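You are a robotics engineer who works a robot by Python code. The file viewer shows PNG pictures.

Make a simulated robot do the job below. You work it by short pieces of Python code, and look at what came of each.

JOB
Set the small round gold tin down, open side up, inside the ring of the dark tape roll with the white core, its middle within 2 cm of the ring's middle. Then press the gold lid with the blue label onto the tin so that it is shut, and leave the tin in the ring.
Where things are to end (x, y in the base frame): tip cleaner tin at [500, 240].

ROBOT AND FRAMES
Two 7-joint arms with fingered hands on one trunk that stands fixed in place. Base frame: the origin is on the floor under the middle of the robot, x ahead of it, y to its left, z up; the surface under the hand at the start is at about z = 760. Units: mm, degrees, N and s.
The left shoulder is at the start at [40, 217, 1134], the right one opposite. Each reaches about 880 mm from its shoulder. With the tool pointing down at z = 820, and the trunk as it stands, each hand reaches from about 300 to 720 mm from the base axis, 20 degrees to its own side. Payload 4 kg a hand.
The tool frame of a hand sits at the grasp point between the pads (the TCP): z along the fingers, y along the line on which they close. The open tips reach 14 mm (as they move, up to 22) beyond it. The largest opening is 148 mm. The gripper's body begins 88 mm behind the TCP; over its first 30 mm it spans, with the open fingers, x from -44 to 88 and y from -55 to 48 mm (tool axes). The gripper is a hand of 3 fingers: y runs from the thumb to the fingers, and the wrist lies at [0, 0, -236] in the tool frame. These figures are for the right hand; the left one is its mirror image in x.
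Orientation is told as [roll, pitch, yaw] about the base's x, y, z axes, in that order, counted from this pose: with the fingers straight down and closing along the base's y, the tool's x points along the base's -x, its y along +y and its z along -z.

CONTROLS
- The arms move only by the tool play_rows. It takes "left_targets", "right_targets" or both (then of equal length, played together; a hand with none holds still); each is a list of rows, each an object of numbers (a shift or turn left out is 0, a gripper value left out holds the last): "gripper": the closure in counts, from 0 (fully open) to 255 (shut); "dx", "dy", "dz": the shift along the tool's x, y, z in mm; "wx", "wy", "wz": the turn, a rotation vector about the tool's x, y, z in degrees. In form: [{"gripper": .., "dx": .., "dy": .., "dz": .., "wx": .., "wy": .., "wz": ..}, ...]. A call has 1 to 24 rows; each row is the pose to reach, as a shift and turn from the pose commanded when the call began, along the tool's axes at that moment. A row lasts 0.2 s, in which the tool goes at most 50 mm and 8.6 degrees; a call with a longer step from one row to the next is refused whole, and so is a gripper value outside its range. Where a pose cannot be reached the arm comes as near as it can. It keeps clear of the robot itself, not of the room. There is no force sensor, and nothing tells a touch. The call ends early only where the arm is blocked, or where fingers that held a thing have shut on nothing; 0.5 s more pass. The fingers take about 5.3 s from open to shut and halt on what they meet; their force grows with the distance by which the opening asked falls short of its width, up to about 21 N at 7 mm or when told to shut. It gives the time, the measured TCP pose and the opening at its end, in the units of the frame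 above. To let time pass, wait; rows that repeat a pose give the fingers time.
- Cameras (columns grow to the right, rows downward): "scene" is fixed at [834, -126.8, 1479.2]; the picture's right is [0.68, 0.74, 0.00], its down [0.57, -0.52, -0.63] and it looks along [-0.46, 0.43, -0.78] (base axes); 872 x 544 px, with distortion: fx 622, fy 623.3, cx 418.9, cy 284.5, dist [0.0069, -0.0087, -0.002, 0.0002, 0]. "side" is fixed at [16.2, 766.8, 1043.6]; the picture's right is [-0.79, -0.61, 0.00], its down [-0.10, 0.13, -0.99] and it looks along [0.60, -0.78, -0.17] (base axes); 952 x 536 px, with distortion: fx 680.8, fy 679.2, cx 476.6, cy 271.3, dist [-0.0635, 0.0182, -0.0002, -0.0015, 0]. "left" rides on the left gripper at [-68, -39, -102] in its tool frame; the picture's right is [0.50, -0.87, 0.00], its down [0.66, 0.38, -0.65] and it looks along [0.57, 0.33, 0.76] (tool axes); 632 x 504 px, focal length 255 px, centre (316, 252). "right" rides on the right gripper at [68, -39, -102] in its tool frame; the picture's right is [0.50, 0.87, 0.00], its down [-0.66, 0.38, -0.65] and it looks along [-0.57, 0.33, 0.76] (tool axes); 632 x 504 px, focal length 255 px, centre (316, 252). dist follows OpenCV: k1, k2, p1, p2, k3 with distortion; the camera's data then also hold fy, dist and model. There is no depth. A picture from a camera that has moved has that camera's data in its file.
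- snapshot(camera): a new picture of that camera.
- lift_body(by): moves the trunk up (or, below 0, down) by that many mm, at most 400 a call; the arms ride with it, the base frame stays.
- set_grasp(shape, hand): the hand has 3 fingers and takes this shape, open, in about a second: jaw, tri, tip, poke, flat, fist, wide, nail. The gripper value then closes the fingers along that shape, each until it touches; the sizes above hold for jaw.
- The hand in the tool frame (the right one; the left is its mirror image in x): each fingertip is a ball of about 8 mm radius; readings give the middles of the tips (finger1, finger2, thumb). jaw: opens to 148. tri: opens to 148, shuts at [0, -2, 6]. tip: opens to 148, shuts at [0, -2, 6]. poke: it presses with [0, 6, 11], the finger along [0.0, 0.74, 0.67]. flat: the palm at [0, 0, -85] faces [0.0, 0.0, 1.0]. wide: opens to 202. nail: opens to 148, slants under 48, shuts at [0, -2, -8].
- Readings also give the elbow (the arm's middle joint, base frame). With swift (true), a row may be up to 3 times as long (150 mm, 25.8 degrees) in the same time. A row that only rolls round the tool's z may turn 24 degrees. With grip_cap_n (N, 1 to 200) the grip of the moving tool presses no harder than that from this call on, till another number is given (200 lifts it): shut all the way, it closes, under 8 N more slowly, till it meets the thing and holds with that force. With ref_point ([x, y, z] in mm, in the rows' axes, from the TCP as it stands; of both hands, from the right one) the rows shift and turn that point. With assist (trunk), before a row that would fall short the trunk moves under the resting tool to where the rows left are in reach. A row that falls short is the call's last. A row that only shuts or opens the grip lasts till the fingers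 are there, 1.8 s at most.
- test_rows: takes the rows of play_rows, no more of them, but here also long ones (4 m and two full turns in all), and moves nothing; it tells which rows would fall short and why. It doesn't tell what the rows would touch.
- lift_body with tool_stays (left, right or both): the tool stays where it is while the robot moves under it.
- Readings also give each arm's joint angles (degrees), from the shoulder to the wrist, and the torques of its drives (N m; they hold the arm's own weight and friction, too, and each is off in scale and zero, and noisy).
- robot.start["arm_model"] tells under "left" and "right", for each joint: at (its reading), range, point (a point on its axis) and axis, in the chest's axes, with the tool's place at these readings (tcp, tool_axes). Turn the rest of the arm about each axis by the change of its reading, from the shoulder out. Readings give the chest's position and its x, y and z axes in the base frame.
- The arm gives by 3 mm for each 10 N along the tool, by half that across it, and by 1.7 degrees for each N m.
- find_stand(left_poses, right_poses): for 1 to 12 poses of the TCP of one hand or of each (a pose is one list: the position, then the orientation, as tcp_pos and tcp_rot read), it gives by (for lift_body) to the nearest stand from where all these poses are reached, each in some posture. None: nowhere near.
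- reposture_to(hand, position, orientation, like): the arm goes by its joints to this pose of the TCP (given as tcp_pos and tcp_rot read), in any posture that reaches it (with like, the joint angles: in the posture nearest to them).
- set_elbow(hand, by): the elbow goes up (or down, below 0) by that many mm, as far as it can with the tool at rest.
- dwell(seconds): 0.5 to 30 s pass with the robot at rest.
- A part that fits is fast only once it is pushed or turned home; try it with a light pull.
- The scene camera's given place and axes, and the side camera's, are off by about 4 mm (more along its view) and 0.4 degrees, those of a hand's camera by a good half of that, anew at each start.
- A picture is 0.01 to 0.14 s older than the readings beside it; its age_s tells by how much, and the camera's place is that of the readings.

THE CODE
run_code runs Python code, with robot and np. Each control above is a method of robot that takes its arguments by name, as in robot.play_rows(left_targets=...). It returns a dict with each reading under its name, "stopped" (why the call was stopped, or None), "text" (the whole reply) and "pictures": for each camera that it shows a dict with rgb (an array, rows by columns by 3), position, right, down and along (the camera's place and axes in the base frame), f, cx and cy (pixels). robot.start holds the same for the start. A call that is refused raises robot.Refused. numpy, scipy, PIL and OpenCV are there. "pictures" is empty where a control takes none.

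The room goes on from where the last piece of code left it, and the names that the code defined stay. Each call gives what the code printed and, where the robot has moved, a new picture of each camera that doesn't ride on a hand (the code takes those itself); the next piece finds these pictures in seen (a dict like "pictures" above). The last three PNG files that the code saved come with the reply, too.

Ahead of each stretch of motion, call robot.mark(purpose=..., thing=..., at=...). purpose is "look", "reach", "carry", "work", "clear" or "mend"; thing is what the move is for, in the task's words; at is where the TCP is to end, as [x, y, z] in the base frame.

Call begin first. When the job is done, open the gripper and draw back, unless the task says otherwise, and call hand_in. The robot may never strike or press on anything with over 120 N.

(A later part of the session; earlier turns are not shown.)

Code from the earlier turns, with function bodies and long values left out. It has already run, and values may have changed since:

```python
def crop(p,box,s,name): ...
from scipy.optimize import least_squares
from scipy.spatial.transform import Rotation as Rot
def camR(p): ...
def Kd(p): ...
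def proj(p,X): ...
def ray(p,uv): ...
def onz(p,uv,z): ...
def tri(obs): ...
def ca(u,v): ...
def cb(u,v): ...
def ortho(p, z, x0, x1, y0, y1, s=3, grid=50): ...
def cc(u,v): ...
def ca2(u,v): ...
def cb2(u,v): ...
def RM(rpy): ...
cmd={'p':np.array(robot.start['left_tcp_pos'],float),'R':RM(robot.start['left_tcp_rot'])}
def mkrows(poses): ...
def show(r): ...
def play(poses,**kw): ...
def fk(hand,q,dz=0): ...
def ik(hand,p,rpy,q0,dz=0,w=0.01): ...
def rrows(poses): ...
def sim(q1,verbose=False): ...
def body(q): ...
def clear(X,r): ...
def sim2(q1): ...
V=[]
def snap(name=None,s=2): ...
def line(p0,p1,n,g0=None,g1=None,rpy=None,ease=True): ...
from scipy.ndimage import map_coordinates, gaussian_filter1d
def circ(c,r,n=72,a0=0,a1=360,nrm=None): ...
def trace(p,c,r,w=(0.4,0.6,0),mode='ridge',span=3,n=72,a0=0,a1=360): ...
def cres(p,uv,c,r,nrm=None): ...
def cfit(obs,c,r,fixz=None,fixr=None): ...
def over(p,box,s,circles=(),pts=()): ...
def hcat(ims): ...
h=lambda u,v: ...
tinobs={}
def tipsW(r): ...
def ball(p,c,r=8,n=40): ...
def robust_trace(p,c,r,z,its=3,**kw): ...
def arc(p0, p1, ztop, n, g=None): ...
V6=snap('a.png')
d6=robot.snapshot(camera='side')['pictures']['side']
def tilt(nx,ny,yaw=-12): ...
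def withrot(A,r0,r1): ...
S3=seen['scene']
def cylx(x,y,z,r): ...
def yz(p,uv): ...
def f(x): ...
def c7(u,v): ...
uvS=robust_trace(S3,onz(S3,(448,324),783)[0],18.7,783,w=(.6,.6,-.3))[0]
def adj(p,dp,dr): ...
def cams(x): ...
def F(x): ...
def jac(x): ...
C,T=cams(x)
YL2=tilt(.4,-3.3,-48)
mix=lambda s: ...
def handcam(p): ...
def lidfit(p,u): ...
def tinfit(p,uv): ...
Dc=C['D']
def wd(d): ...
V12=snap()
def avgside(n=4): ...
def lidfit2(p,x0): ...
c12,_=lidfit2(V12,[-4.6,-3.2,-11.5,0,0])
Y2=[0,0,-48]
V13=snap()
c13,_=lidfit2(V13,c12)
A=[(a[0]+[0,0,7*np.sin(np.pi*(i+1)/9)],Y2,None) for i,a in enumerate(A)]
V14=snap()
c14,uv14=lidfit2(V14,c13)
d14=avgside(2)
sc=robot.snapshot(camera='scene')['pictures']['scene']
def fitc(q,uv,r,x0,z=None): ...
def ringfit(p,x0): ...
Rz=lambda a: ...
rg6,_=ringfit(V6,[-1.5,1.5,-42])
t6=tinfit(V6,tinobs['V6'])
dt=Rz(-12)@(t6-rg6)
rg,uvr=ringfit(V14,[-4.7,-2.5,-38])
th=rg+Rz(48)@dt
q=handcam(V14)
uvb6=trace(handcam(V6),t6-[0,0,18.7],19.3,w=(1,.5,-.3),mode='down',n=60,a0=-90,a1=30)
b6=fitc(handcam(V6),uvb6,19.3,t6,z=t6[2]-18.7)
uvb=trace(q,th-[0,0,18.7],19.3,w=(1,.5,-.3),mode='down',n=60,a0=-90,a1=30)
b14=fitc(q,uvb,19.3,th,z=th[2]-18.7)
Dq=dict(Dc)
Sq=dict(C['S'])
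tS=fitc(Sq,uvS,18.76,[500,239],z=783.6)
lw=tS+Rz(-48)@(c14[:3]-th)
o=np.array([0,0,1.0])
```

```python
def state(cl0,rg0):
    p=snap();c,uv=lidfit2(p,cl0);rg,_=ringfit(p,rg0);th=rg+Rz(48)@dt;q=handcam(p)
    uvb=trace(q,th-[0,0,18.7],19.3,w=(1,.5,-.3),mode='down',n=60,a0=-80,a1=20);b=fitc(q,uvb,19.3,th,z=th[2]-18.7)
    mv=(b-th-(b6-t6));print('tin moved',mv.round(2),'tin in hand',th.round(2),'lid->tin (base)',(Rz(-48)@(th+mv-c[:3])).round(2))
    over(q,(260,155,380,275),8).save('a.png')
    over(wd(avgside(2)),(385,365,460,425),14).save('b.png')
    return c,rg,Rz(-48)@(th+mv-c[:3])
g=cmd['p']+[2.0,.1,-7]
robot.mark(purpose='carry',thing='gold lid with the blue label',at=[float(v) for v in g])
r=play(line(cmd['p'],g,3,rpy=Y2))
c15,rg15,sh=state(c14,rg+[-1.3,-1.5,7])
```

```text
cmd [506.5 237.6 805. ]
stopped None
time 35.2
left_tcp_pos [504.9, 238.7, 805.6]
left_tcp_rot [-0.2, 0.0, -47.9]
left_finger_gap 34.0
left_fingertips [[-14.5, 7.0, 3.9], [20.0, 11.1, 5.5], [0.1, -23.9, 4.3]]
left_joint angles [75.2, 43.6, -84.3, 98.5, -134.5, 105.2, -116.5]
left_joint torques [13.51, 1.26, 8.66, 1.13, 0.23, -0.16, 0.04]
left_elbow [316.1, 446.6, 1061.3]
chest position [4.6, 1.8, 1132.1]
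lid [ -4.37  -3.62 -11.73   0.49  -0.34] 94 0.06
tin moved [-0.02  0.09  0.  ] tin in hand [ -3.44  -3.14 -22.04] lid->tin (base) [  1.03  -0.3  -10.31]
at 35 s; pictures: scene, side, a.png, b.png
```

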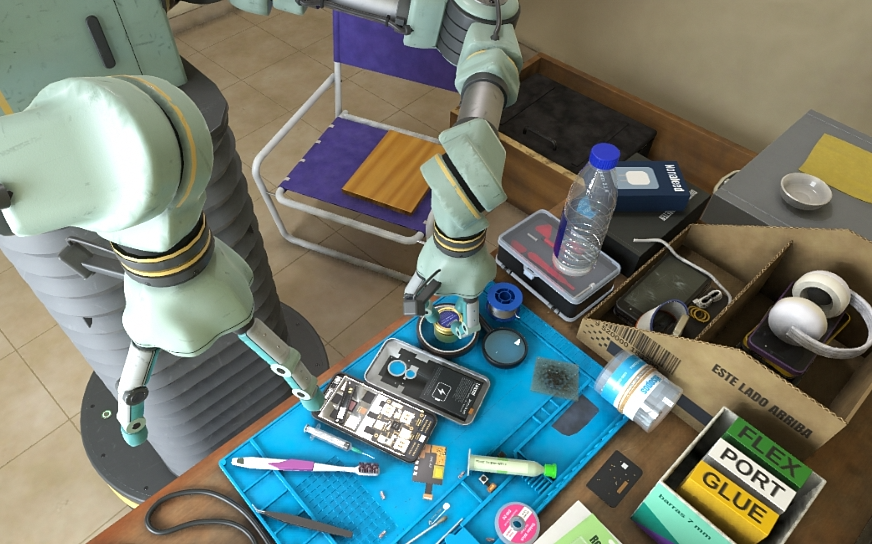

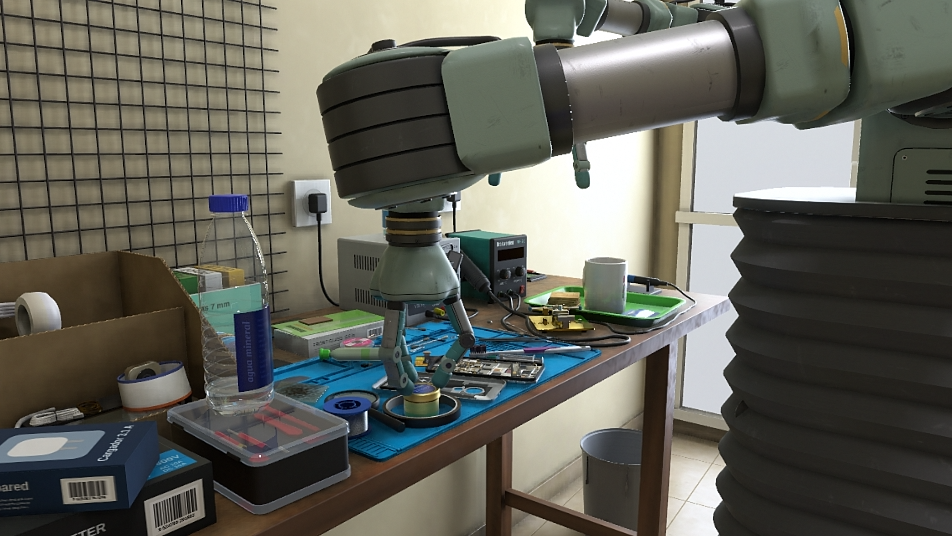

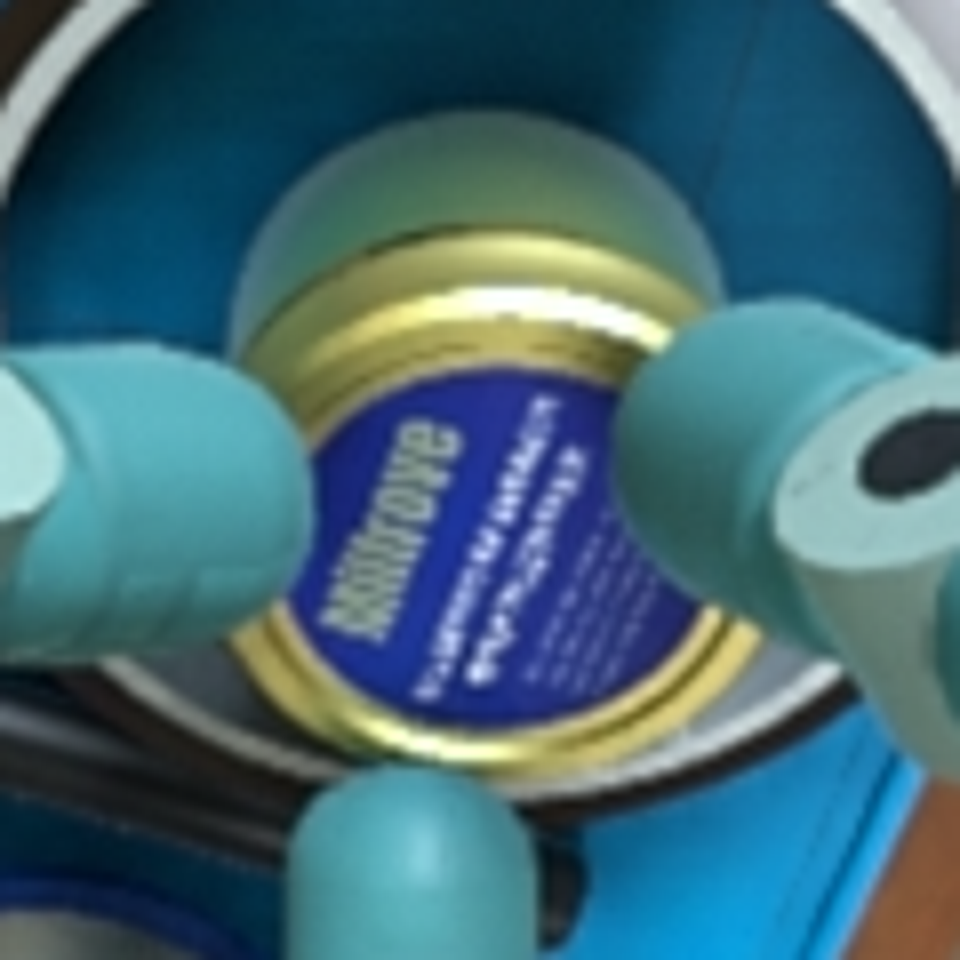

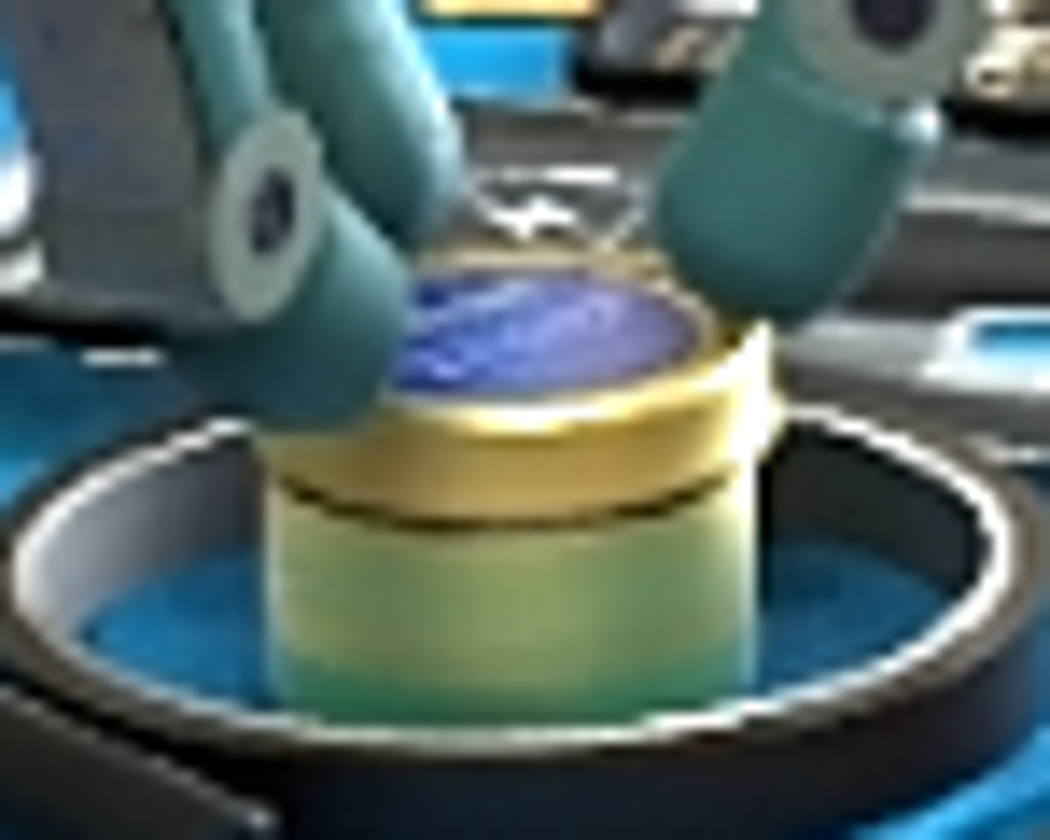

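```python
g0=cmd['p']+[1.0,-.1,0];g=g0+[0,0,-9]
robot.mark(purpose='work',thing='gold lid with the blue label',at=[float(v) for v in g])
r=play([(g0+[0,0,z],Y2,None) for z in (-.4,-1.5,-3.5,-6,-8,-9)])
c16,rg16,sh=state(c15,rg15+[-.7,-.7,8])
```

```text
cmd [507.5 237.5 796. ]
stopped None
time 36.8
left_tcp_pos [506.4, 237.2, 801.1]
left_tcp_rot [-0.3, 0.0, -47.8]
left_finger_gap 32.8
left_fingertips [[-8.1, 4.8, 2.1], [19.0, 12.7, 5.0], [-0.7, -22.9, 4.1]]
left_joint angles [74.8, 43.1, -84.4, 97.5, -134.5, 104.7, -116.6]
left_joint torques [11.31, 0.5, 5.77, -0.08, 0.07, -0.95, -0.04]
left_elbow [317.8, 443.3, 1061.7]
chest position [4.4, 0.3, 1133.0]
lid [ -2.11  -2.43 -10.6   -1.79   5.32] 54 0.08
tin moved [0.49 0.17 0.  ] tin in hand [ -5.29  -2.96 -17.72] lid->tin (base) [-2.07  1.75 -7.12]
at 37 s; pictures: scene, side, a.png, b.png
```

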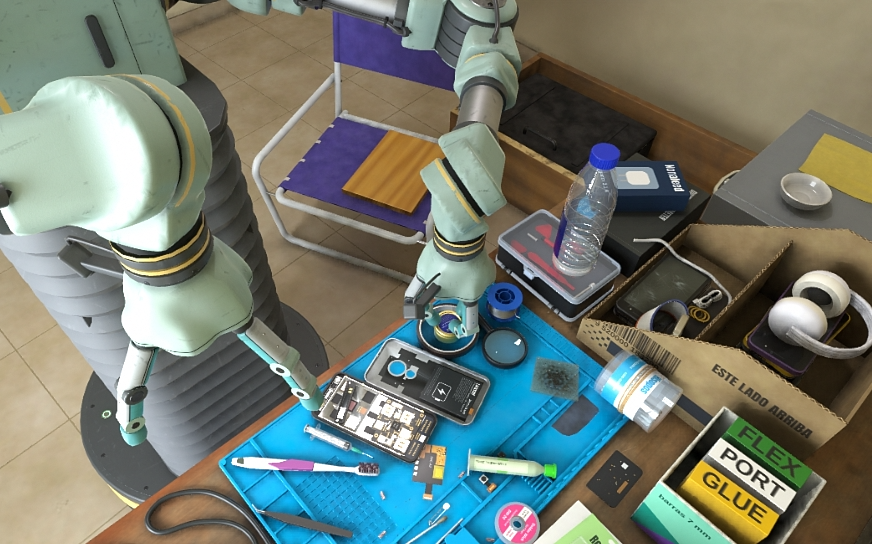

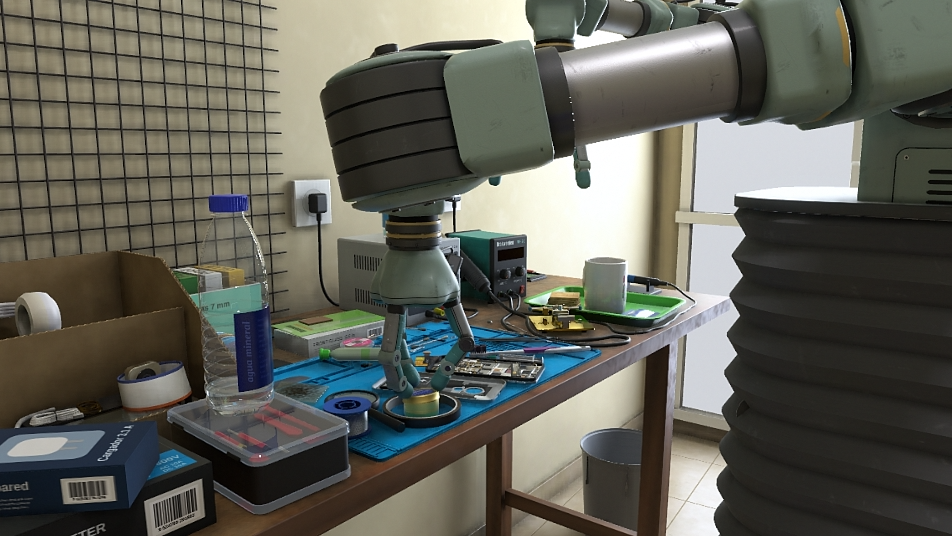

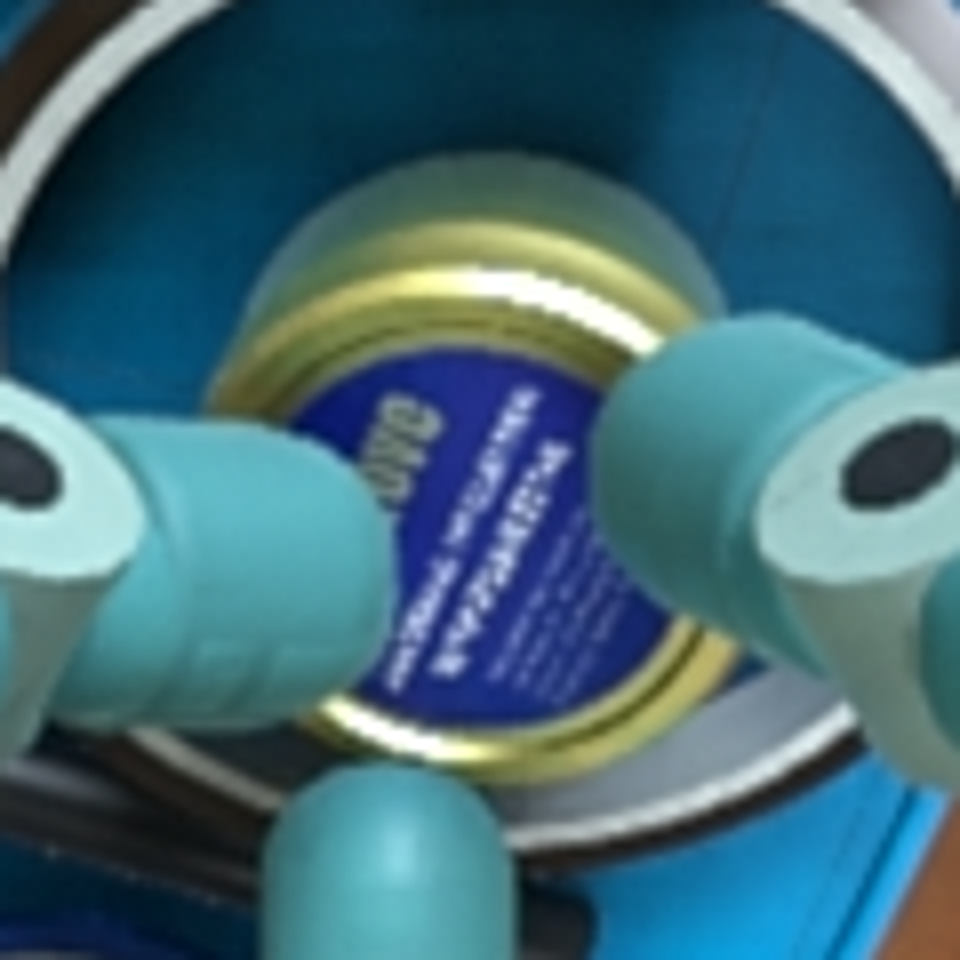

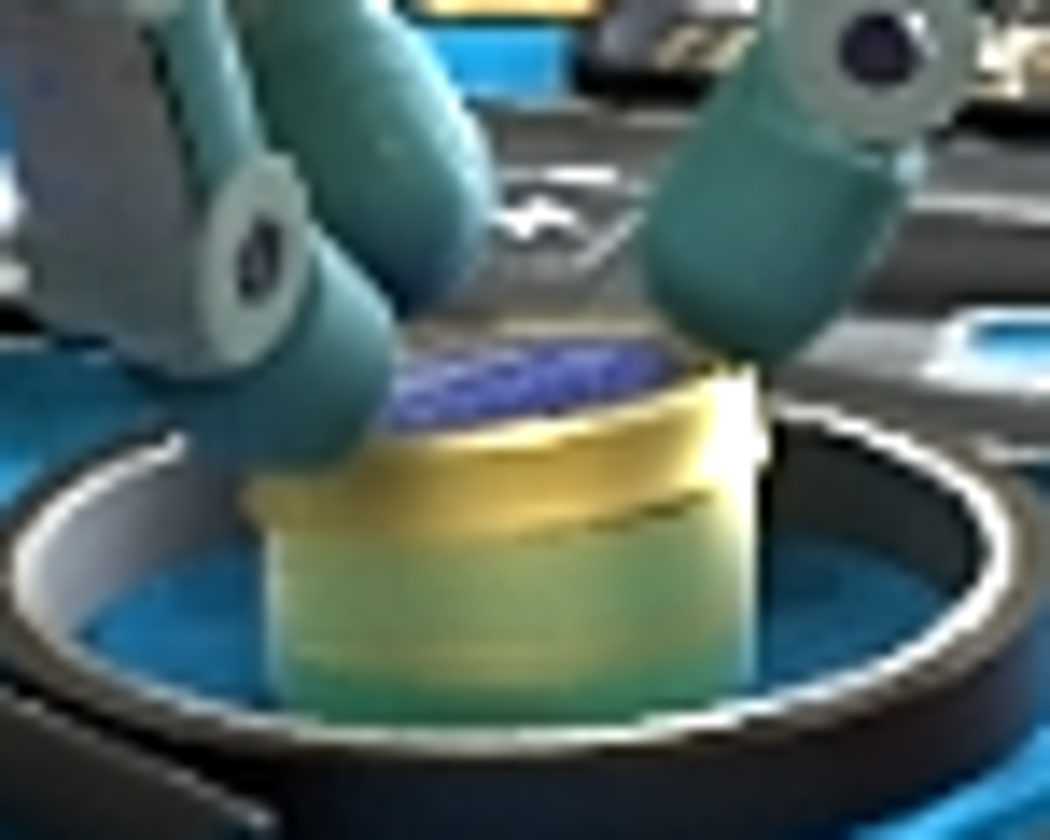

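```python
V16=V[-1];q=handcam(V16)
def lidedge(q,x,r,dz,w,mode,span,a0=0,a1=360,n=160):
    nrm=x[3:5];nn=Rot.from_rotvec([*nrm,0],degrees=True).apply([0,0,1]);c=x[:3]-nn*dz
    uv=proj(q,circ(c,r,n,a0,a1,nrm));c0=proj(q,c)[0];d=uv-c0;d/=np.linalg.norm(d,axis=1)[:,None]
    img=q['rgb'].astype(float)@np.array(w);s=np.arange(-span,span+.01,.1);out=[]
    for a,b in zip(uv,d):
        qq=a+s[:,None]*b;v=np.gradient(map_coordinates(img,[qq[:,1],qq[:,0]],order=3,prefilter=False))*(1 if mode=='up' else -1);i=np.argmax(v)
        if 0<i<len(s)-1:
            o=(qq[i]+2*b).round().astype(int);ii=(qq[i]-2*b).round().astype(int);po=q['rgb'][o[1],o[0]].astype(int);pi=q['rgb'][ii[1],ii[0]].astype(int)
            if po[0]>po[2] and pi[2]>pi[1]+15: out.append(qq[i])
    return np.array(out)
def lidfit3(q,x):
    x=np.array(x,float)
    for it in range(4):
        uv=lidedge(q,x,14.92,0,(.5,.8,-.5),'up',4 if it==0 else 2)
        s=least_squares(lambda x:cres(q,uv,x[:3]-100,14.92,x[3:5]-100),x+100.,loss='soft_l1',f_scale=.15,diff_step=1e-4);x=s.x-100
    print('lid',x.round(2),len(uv),np.median(abs(s.fun)).round(2));return x,uv
x16,uv=lidfit3(q,c16);th=rg16+Rz(48)@dt
def lidC(x,n=60):
    nn=Rot.from_rotvec([*x[3:5],0],degrees=True).apply([0,0,1])
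    return [circ(x[:3],14.92,n,nrm=x[3:5]),circ(x[:3]-nn*.8,20.4,n,nrm=x[3:5]),circ(x[:3]-nn*8.3,20.4,n,nrm=x[3:5])]
over(q,(260,155,380,275),8,lidC(x16)+[circ(th-[0,0,18.7],19.3,30,-80,20)]).save('a.png')
xw=np.r_[tS+Rz(-48)@(x16[:3]-th),(Rz(-48)@[*x16[3:5],0])[:2]];print('world',xw,xw[:3]-tS)
d16=avgside(3);o=np.array([0,0,-.5,0,0])
over(wd(d16),(395,375,450,420),20,lidC(xw+o,30)).save('b.png')
sc=robot.snapshot(camera='scene')['pictures']['scene'];Sq['rgb']=sc['rgb']
over(Sq,(425,295,475,350),16,lidC(xw,30)).save('c.png')
```

```text
lid [ -2.17  -2.36 -10.76  -1.87   5.64] 87 0.1
world [503.01783513 237.3767546  790.55222629   2.94194285   5.16558899] [ 2.5354477  -1.91464209  6.95222629]
at 37 s; pictures: a.png, b.png, c.png
```

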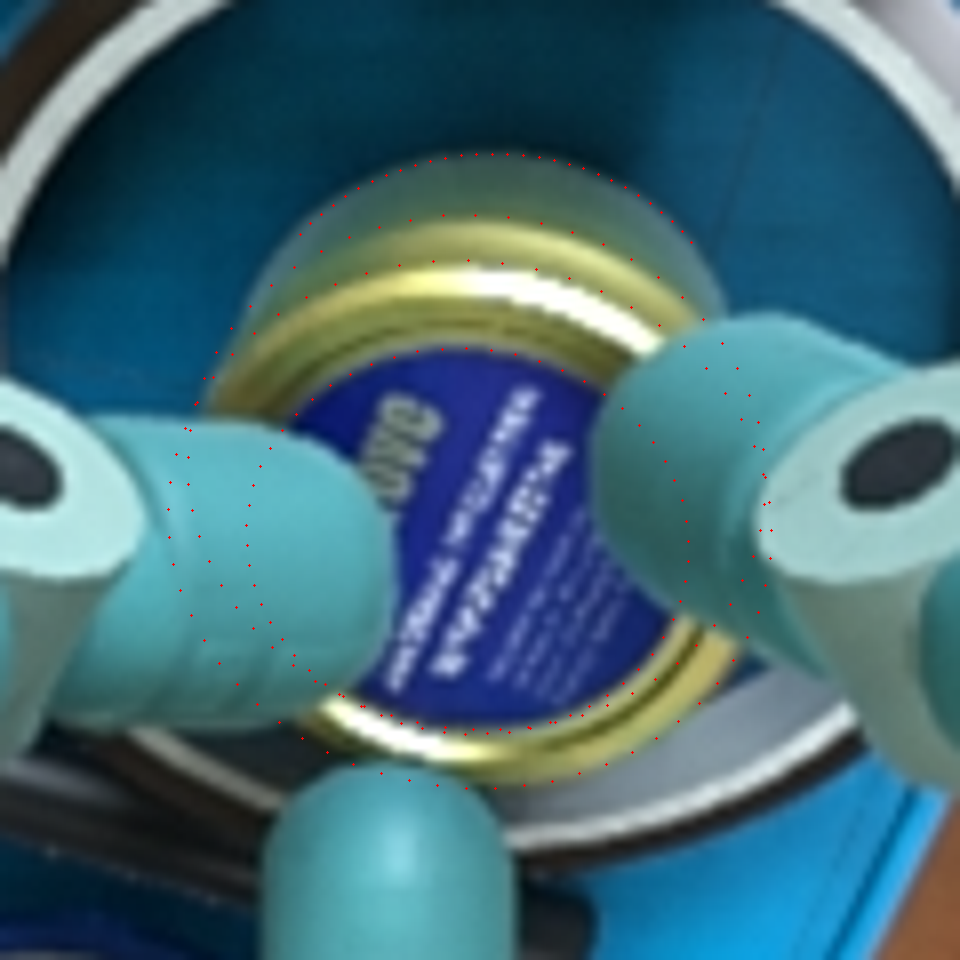

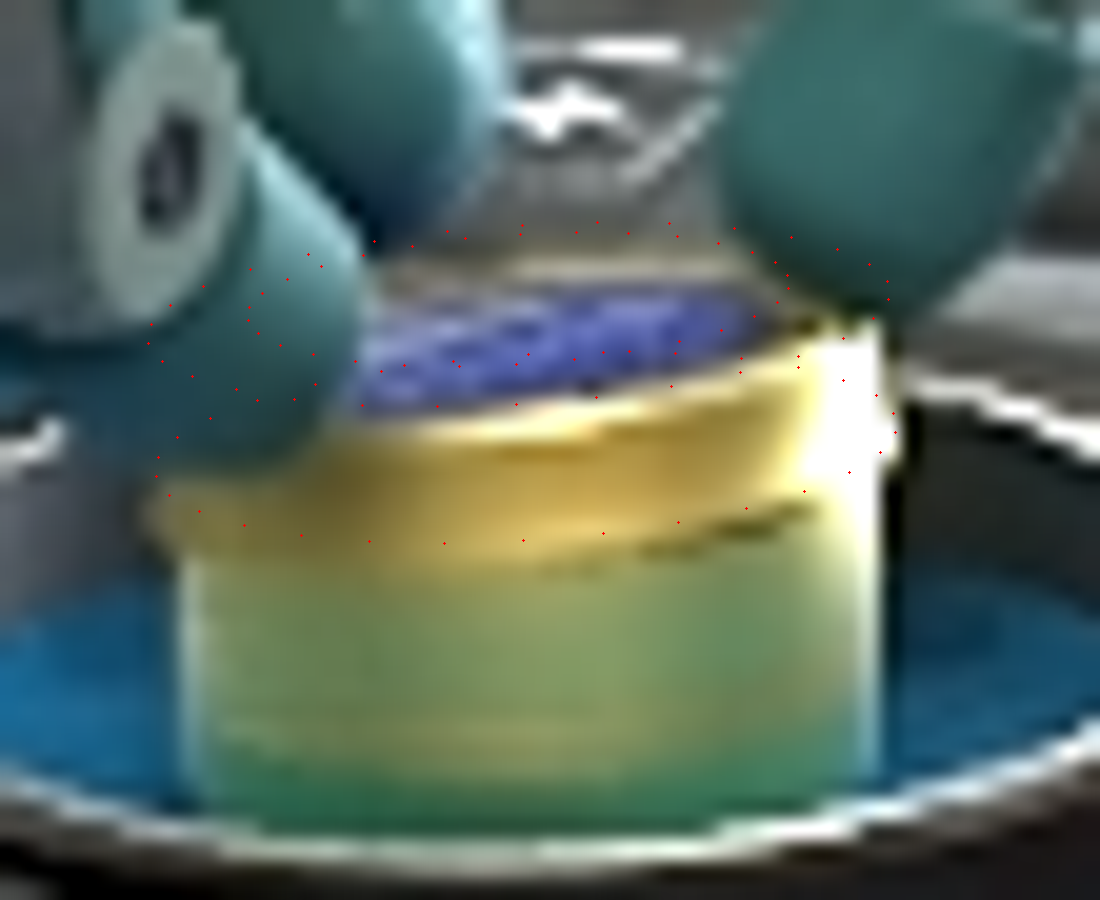

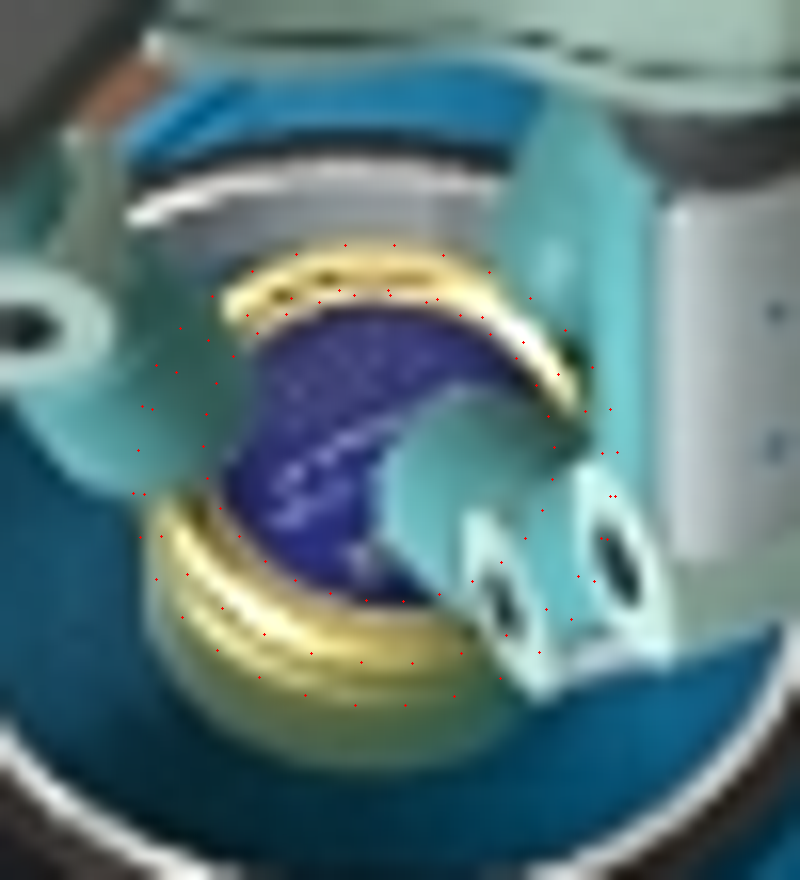

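```python
g=cmd['p']+[-3.8,1.3,0]
robot.mark(purpose='mend',thing='gold lid with the blue label',at=[float(v) for v in g])
r=play(line(cmd['p'],g,4,rpy=Y2,ease=False))
def state2(x0,rg0):
    p=snap();q=handcam(p);rg,_=ringfit(p,rg0);th=rg+Rz(48)@dt
    uvb=trace(q,th-[0,0,18.7],19.3,w=(1,.5,-.3),mode='down',n=60,a0=-80,a1=20,span=6);b=fitc(q,uvb,19.3,th,z=th[2]-18.7)
    mv=(b-th-(b6-t6));print('tin moved (base)',(Rz(-48)@mv).round(2),'tin in hand',(th+mv).round(2))
    try:
        x,uv=lidfit3(q,x0);print('lid-tin (base)',(Rz(-48)@(x[:3]-th-mv)).round(2),'tilt',(Rz(-48)@[*x[3:5],0]).round(1))
    except Exception as e: x=x0;print(e)
    over(q,(250,145,390,285),7).save('a.png')
    over(wd(avgside(2)),(385,365,460,425),14).save('b.png')
    sc=robot.snapshot(camera='scene')['pictures']['scene'];over(sc,(410,290,490,360),11).save('c.png')
    return x,rg
x17,rg17=state2(x16,rg16+[2.5,1.5,0])
```

```text
cmd [503.7 238.8 796. ]
stopped None
time 37.9
left_tcp_pos [504.7, 237.8, 800.3]
left_tcp_rot [-0.2, -0.2, -47.8]
left_finger_gap 32.4
left_fingertips [[-8.1, 4.3, 1.5], [16.9, 13.0, 4.1], [0.3, -21.5, 4.4]]
left_joint angles [74.7, 43.6, -84.3, 98.4, -134.6, 104.5, -116.1]
left_joint torques [9.63, 2.81, 4.4, 1.09, 0.23, 0.17, -0.01]
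left_elbow [315.5, 446.6, 1061.2]
chest position [5.4, 0.9, 1132.9]
tin moved (base) [ 0.24 -0.64  0.  ] tin in hand [ -3.23  -2.07 -17.53]
lid [-0.46 -2.37 -9.85 -1.63  4.55] 85 0.1
lid-tin (base) [ 1.64 -2.26  7.67] tilt [2.3 4.3 0. ]
at 39 s; pictures: scene, side, a.png, b.png, c.png
```

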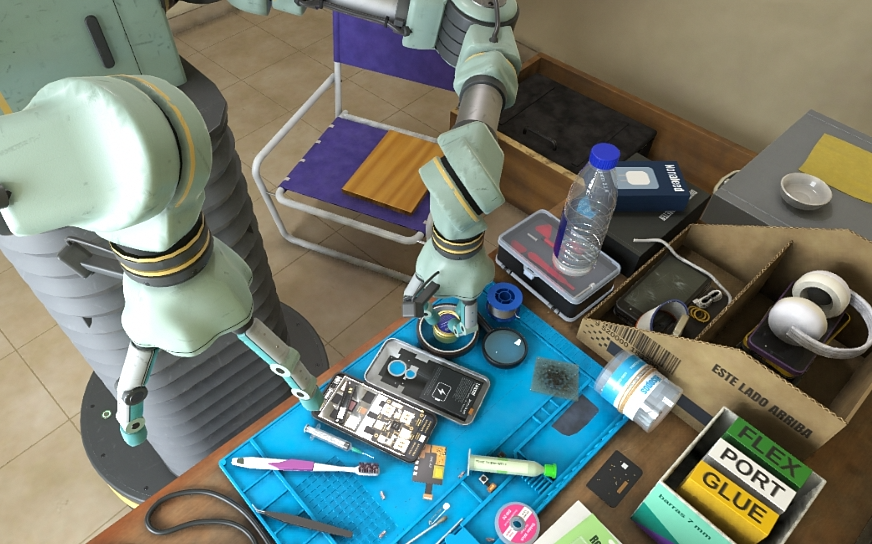

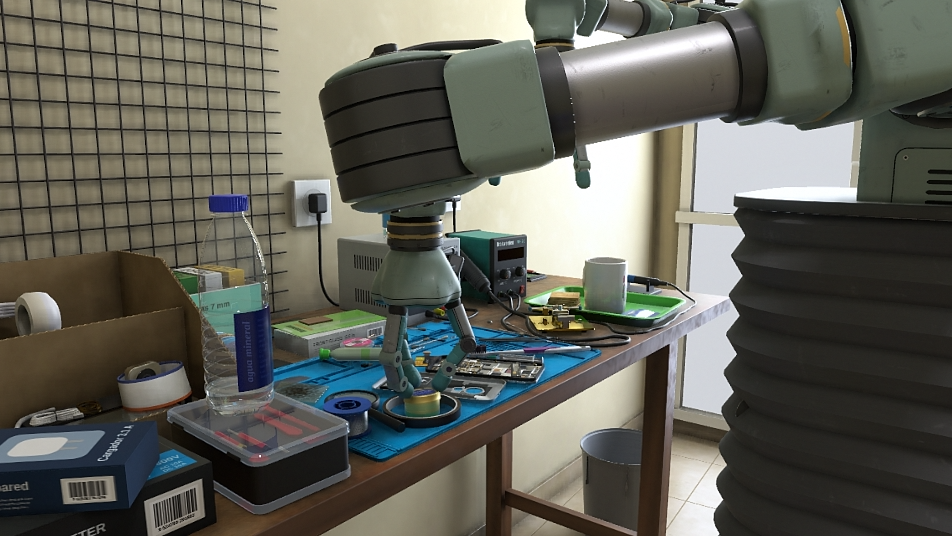

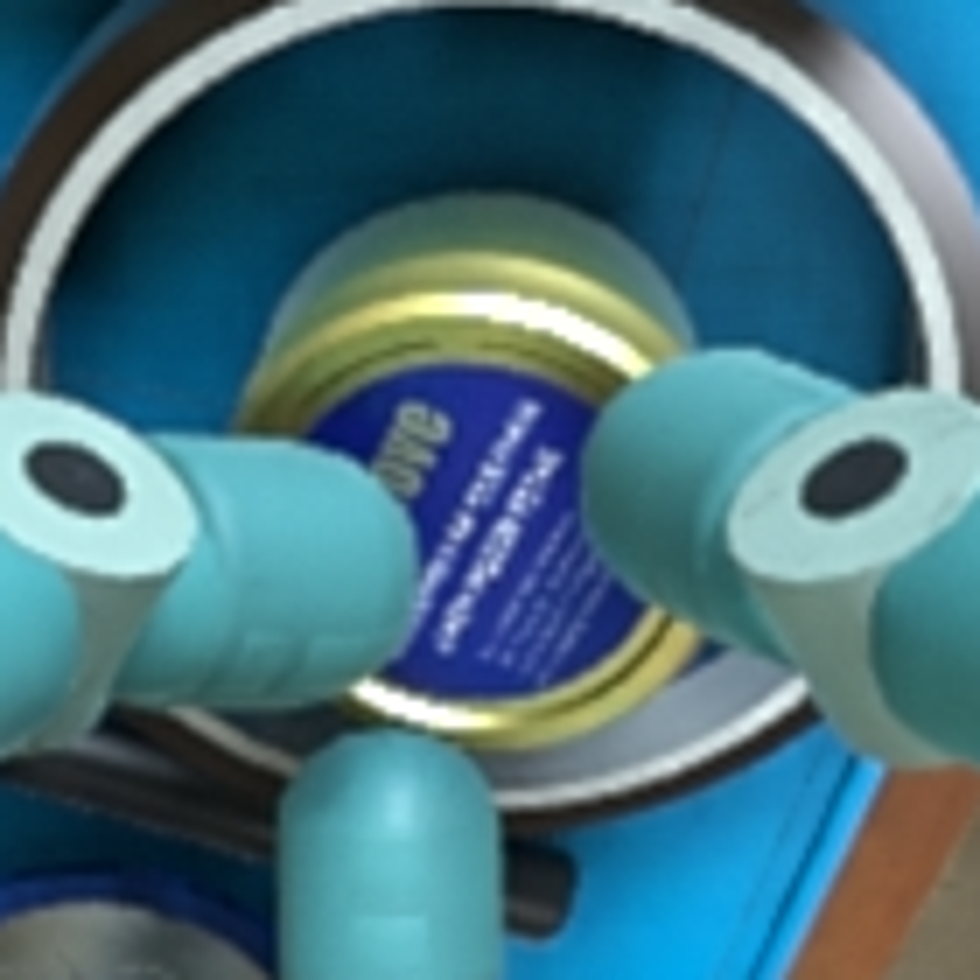

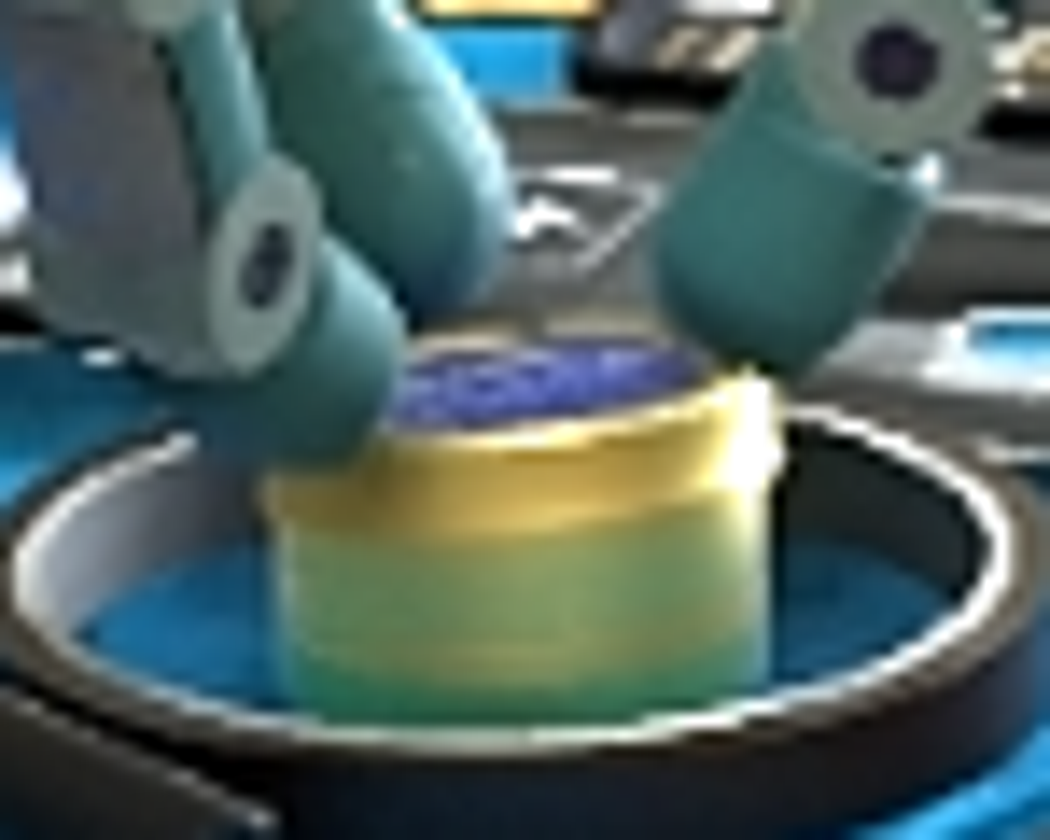

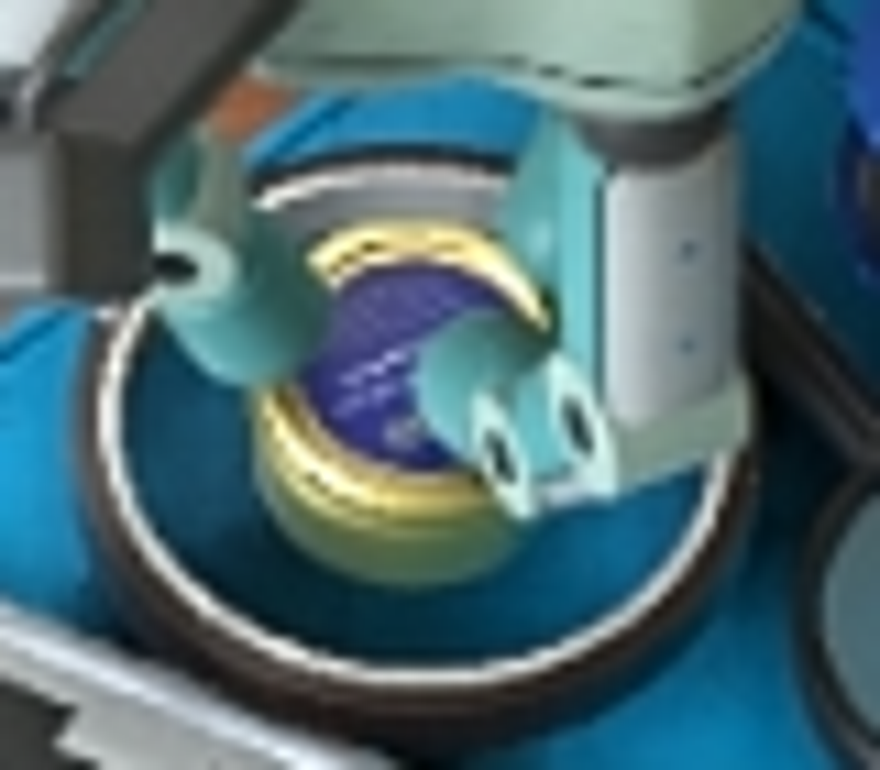

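```python
g=cmd['p']+[-.5,1.2,-4.5]
robot.mark(purpose='work',thing='gold lid with the blue label',at=[float(v) for v in g])
r=play(line(cmd['p'],g,4,rpy=Y2,ease=False))
x18,rg18=state2(x17,rg17+[.7,0,2])
```

```text
cmd [503.2 240.  791.5]
stopped None
time 39.8
left_tcp_pos [501.7, 239.1, 794.9]
left_tcp_rot [-0.4, -0.2, -48.0]
left_finger_gap 27.8
left_fingertips [[-7.2, 2.6, 0.6], [14.3, 8.4, 3.0], [-0.2, -17.9, 3.4]]
left_joint angles [74.1, 43.9, -84.4, 98.5, -134.7, 103.9, -116.1]
left_joint torques [10.83, 1.62, 6.07, 0.9, 0.01, -0.27, -0.02]
left_elbow [313.7, 449.2, 1060.7]
chest position [5.2, 1.2, 1132.9]
tin moved (base) [-0.82  0.43  0.  ] tin in hand [ -1.62  -2.18 -12.7 ]
lid [ 5.32 -1.69 -9.83  3.06 -1.55] 73 0.02
lid-tin (base) [ 5.01 -4.83  2.87] tilt [ 0.9 -3.3  0. ]
at 40 s; pictures: scene, side, a.png, b.png, c.png
```

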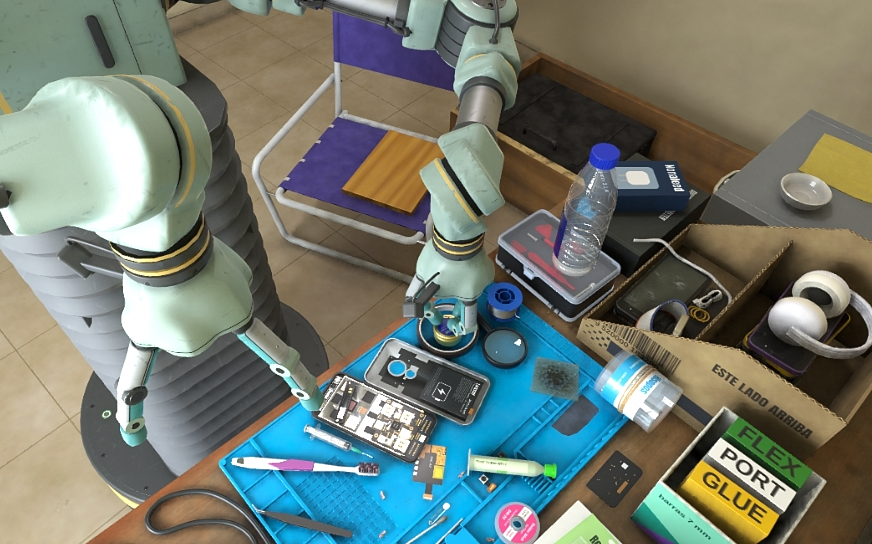

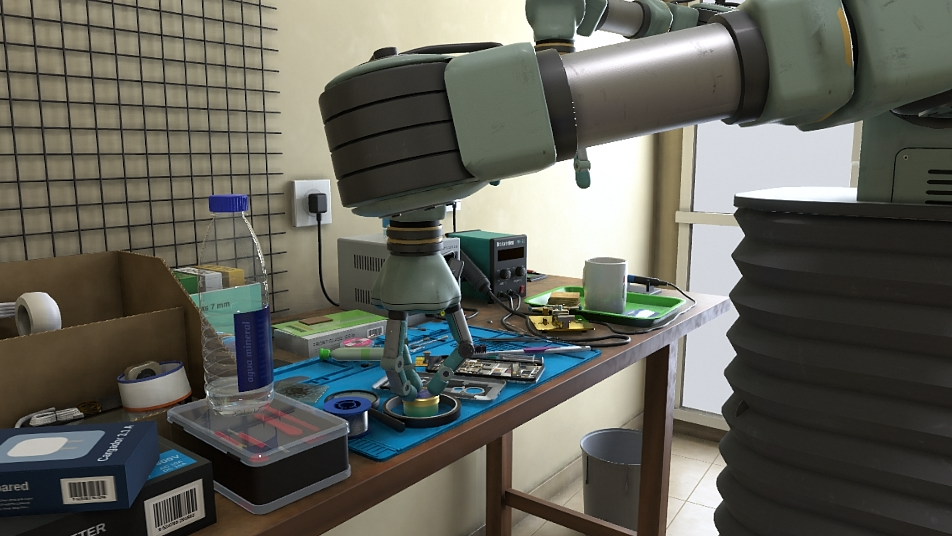

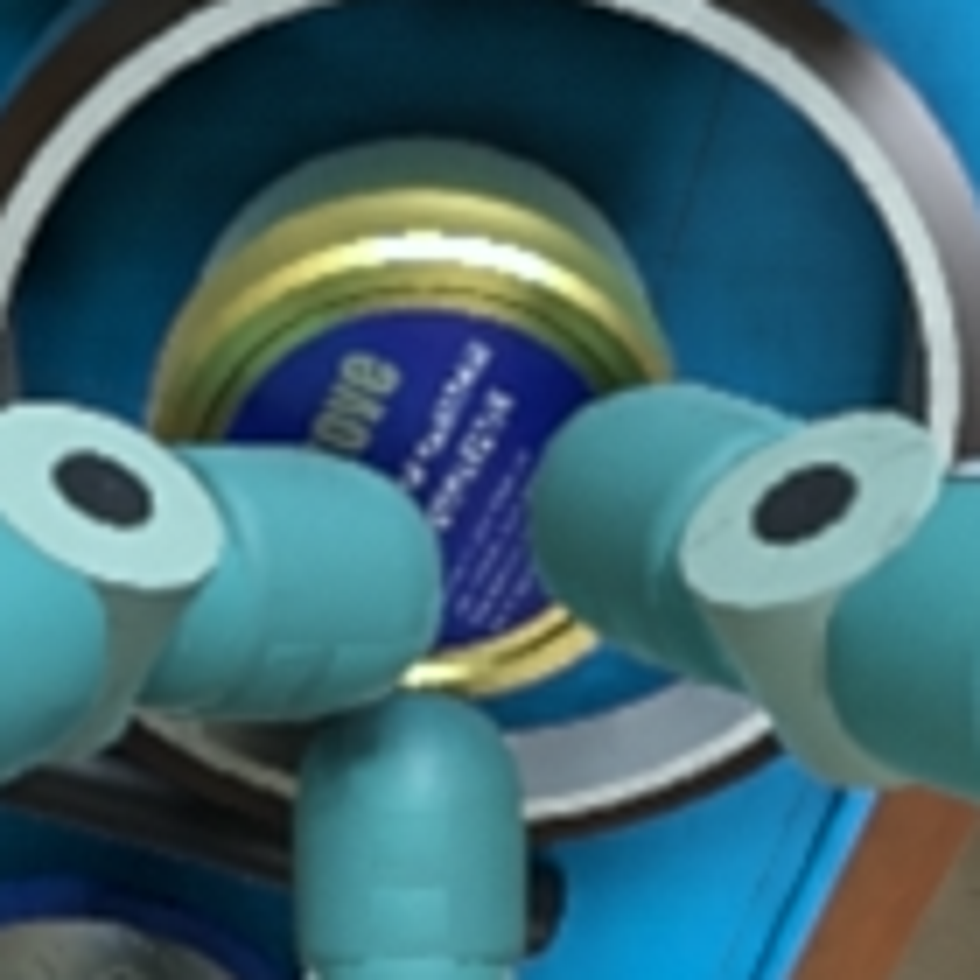

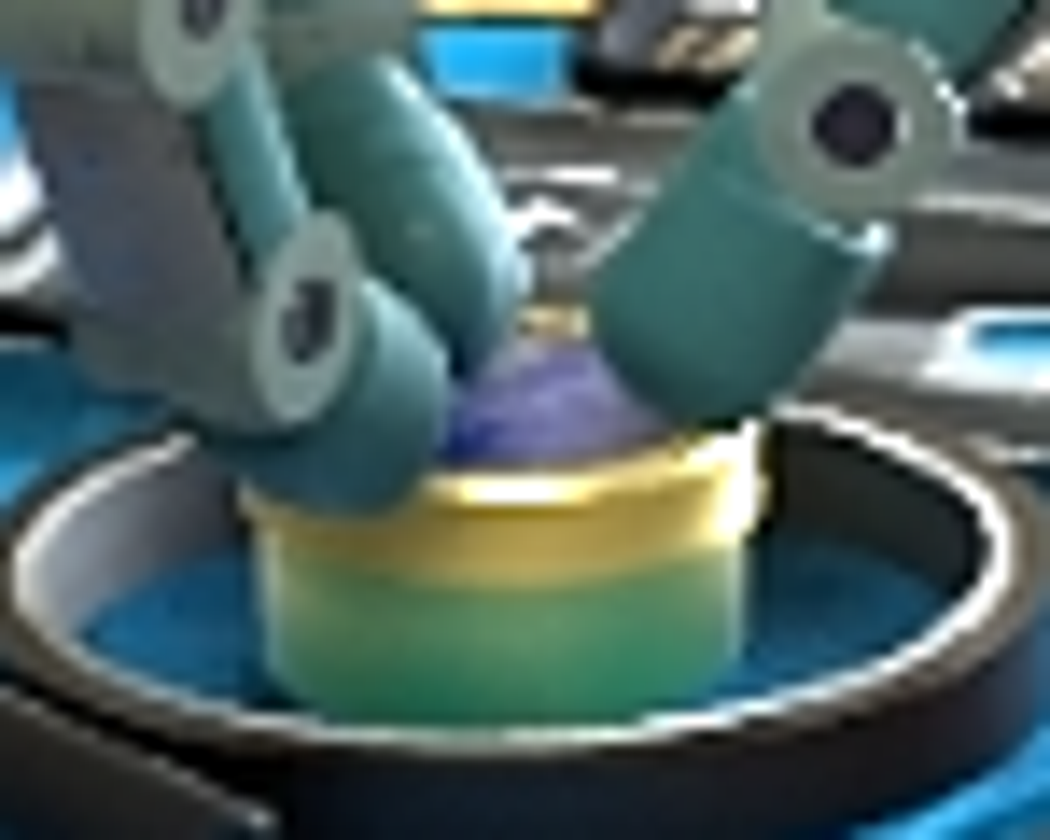

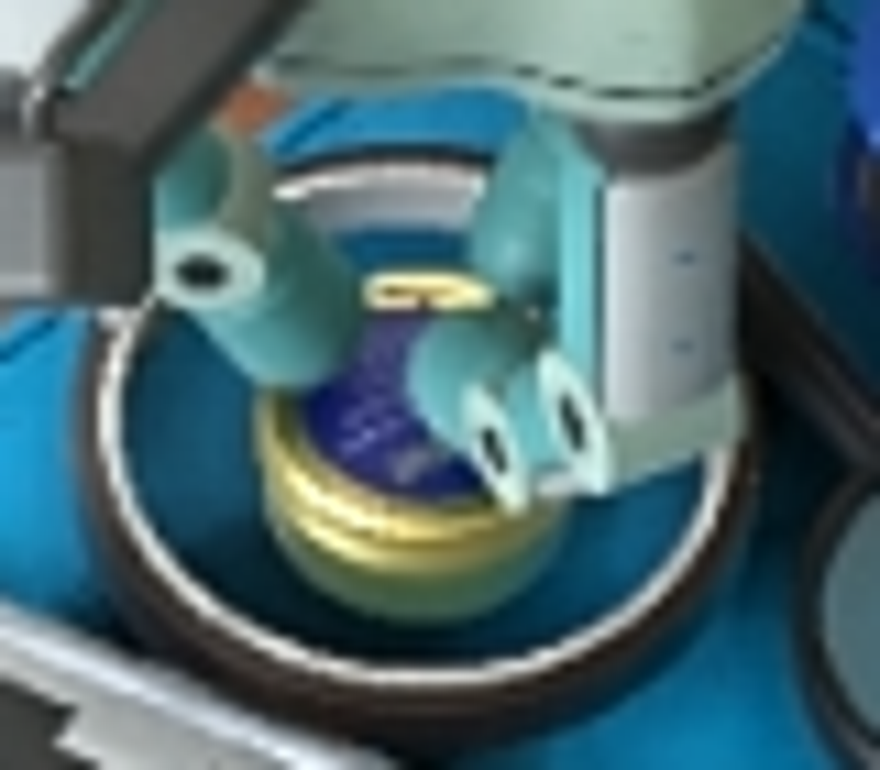

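```python
cen=np.array([502.5,239.5,0])+Rz(-48)@[x18[0],x18[1]-.7,0]+[.3,.3,0];print(cen)
p0=cmd['p'].copy();top=np.array([cen[0],cen[1],810.])
robot.mark(purpose='reach',thing='gold lid with the blue label',at=[float(v) for v in top])
r=play([(p0+[0,0,8],Y2,208),(p0+[.5,-1,17],Y2,208),((p0+top)/2*[1,1,0]+[0,0,812],Y2,255),(top+[0,0,2],Y2,255),(top,Y2,255),(top,Y2,255)],grip_cap_n=7)
x19,rg19=state2([0,.7,-25,0,0],rg18+[-5.3,2.4,-15.5])
```

```text
[504.5830559  234.25047966   0.        ]
cmd [504.6 234.3 810. ]
stopped None
time 41.6
left_tcp_pos [503.6, 234.2, 809.0]
left_tcp_rot [-0.1, 0.0, -47.9]
left_finger_gap 2.1
left_fingertips [[-4.5, 4.1, 6.8], [17.6, 10.1, 6.2], [0.0, -7.7, 6.6]]
left_joint angles [76.0, 43.4, -84.6, 99.2, -134.2, 105.6, -115.7]
left_joint torques [13.75, 1.51, 8.54, 1.22, 0.19, -0.02, -0.03]
left_elbow [319.6, 444.2, 1068.9]
chest position [7.1, 1.8, 1133.7]
tin moved (base) [-0.15  0.71  0.  ] tin in hand [ -6.23   1.28 -27.15]
lid [  0.55   0.87 -22.97   1.1    1.44] 75 0.02
lid-tin (base) [ 4.23 -5.31  4.18] tilt [1.8 0.1 0. ]
at 42 s; pictures: scene, side, a.png, b.png, c.png
```

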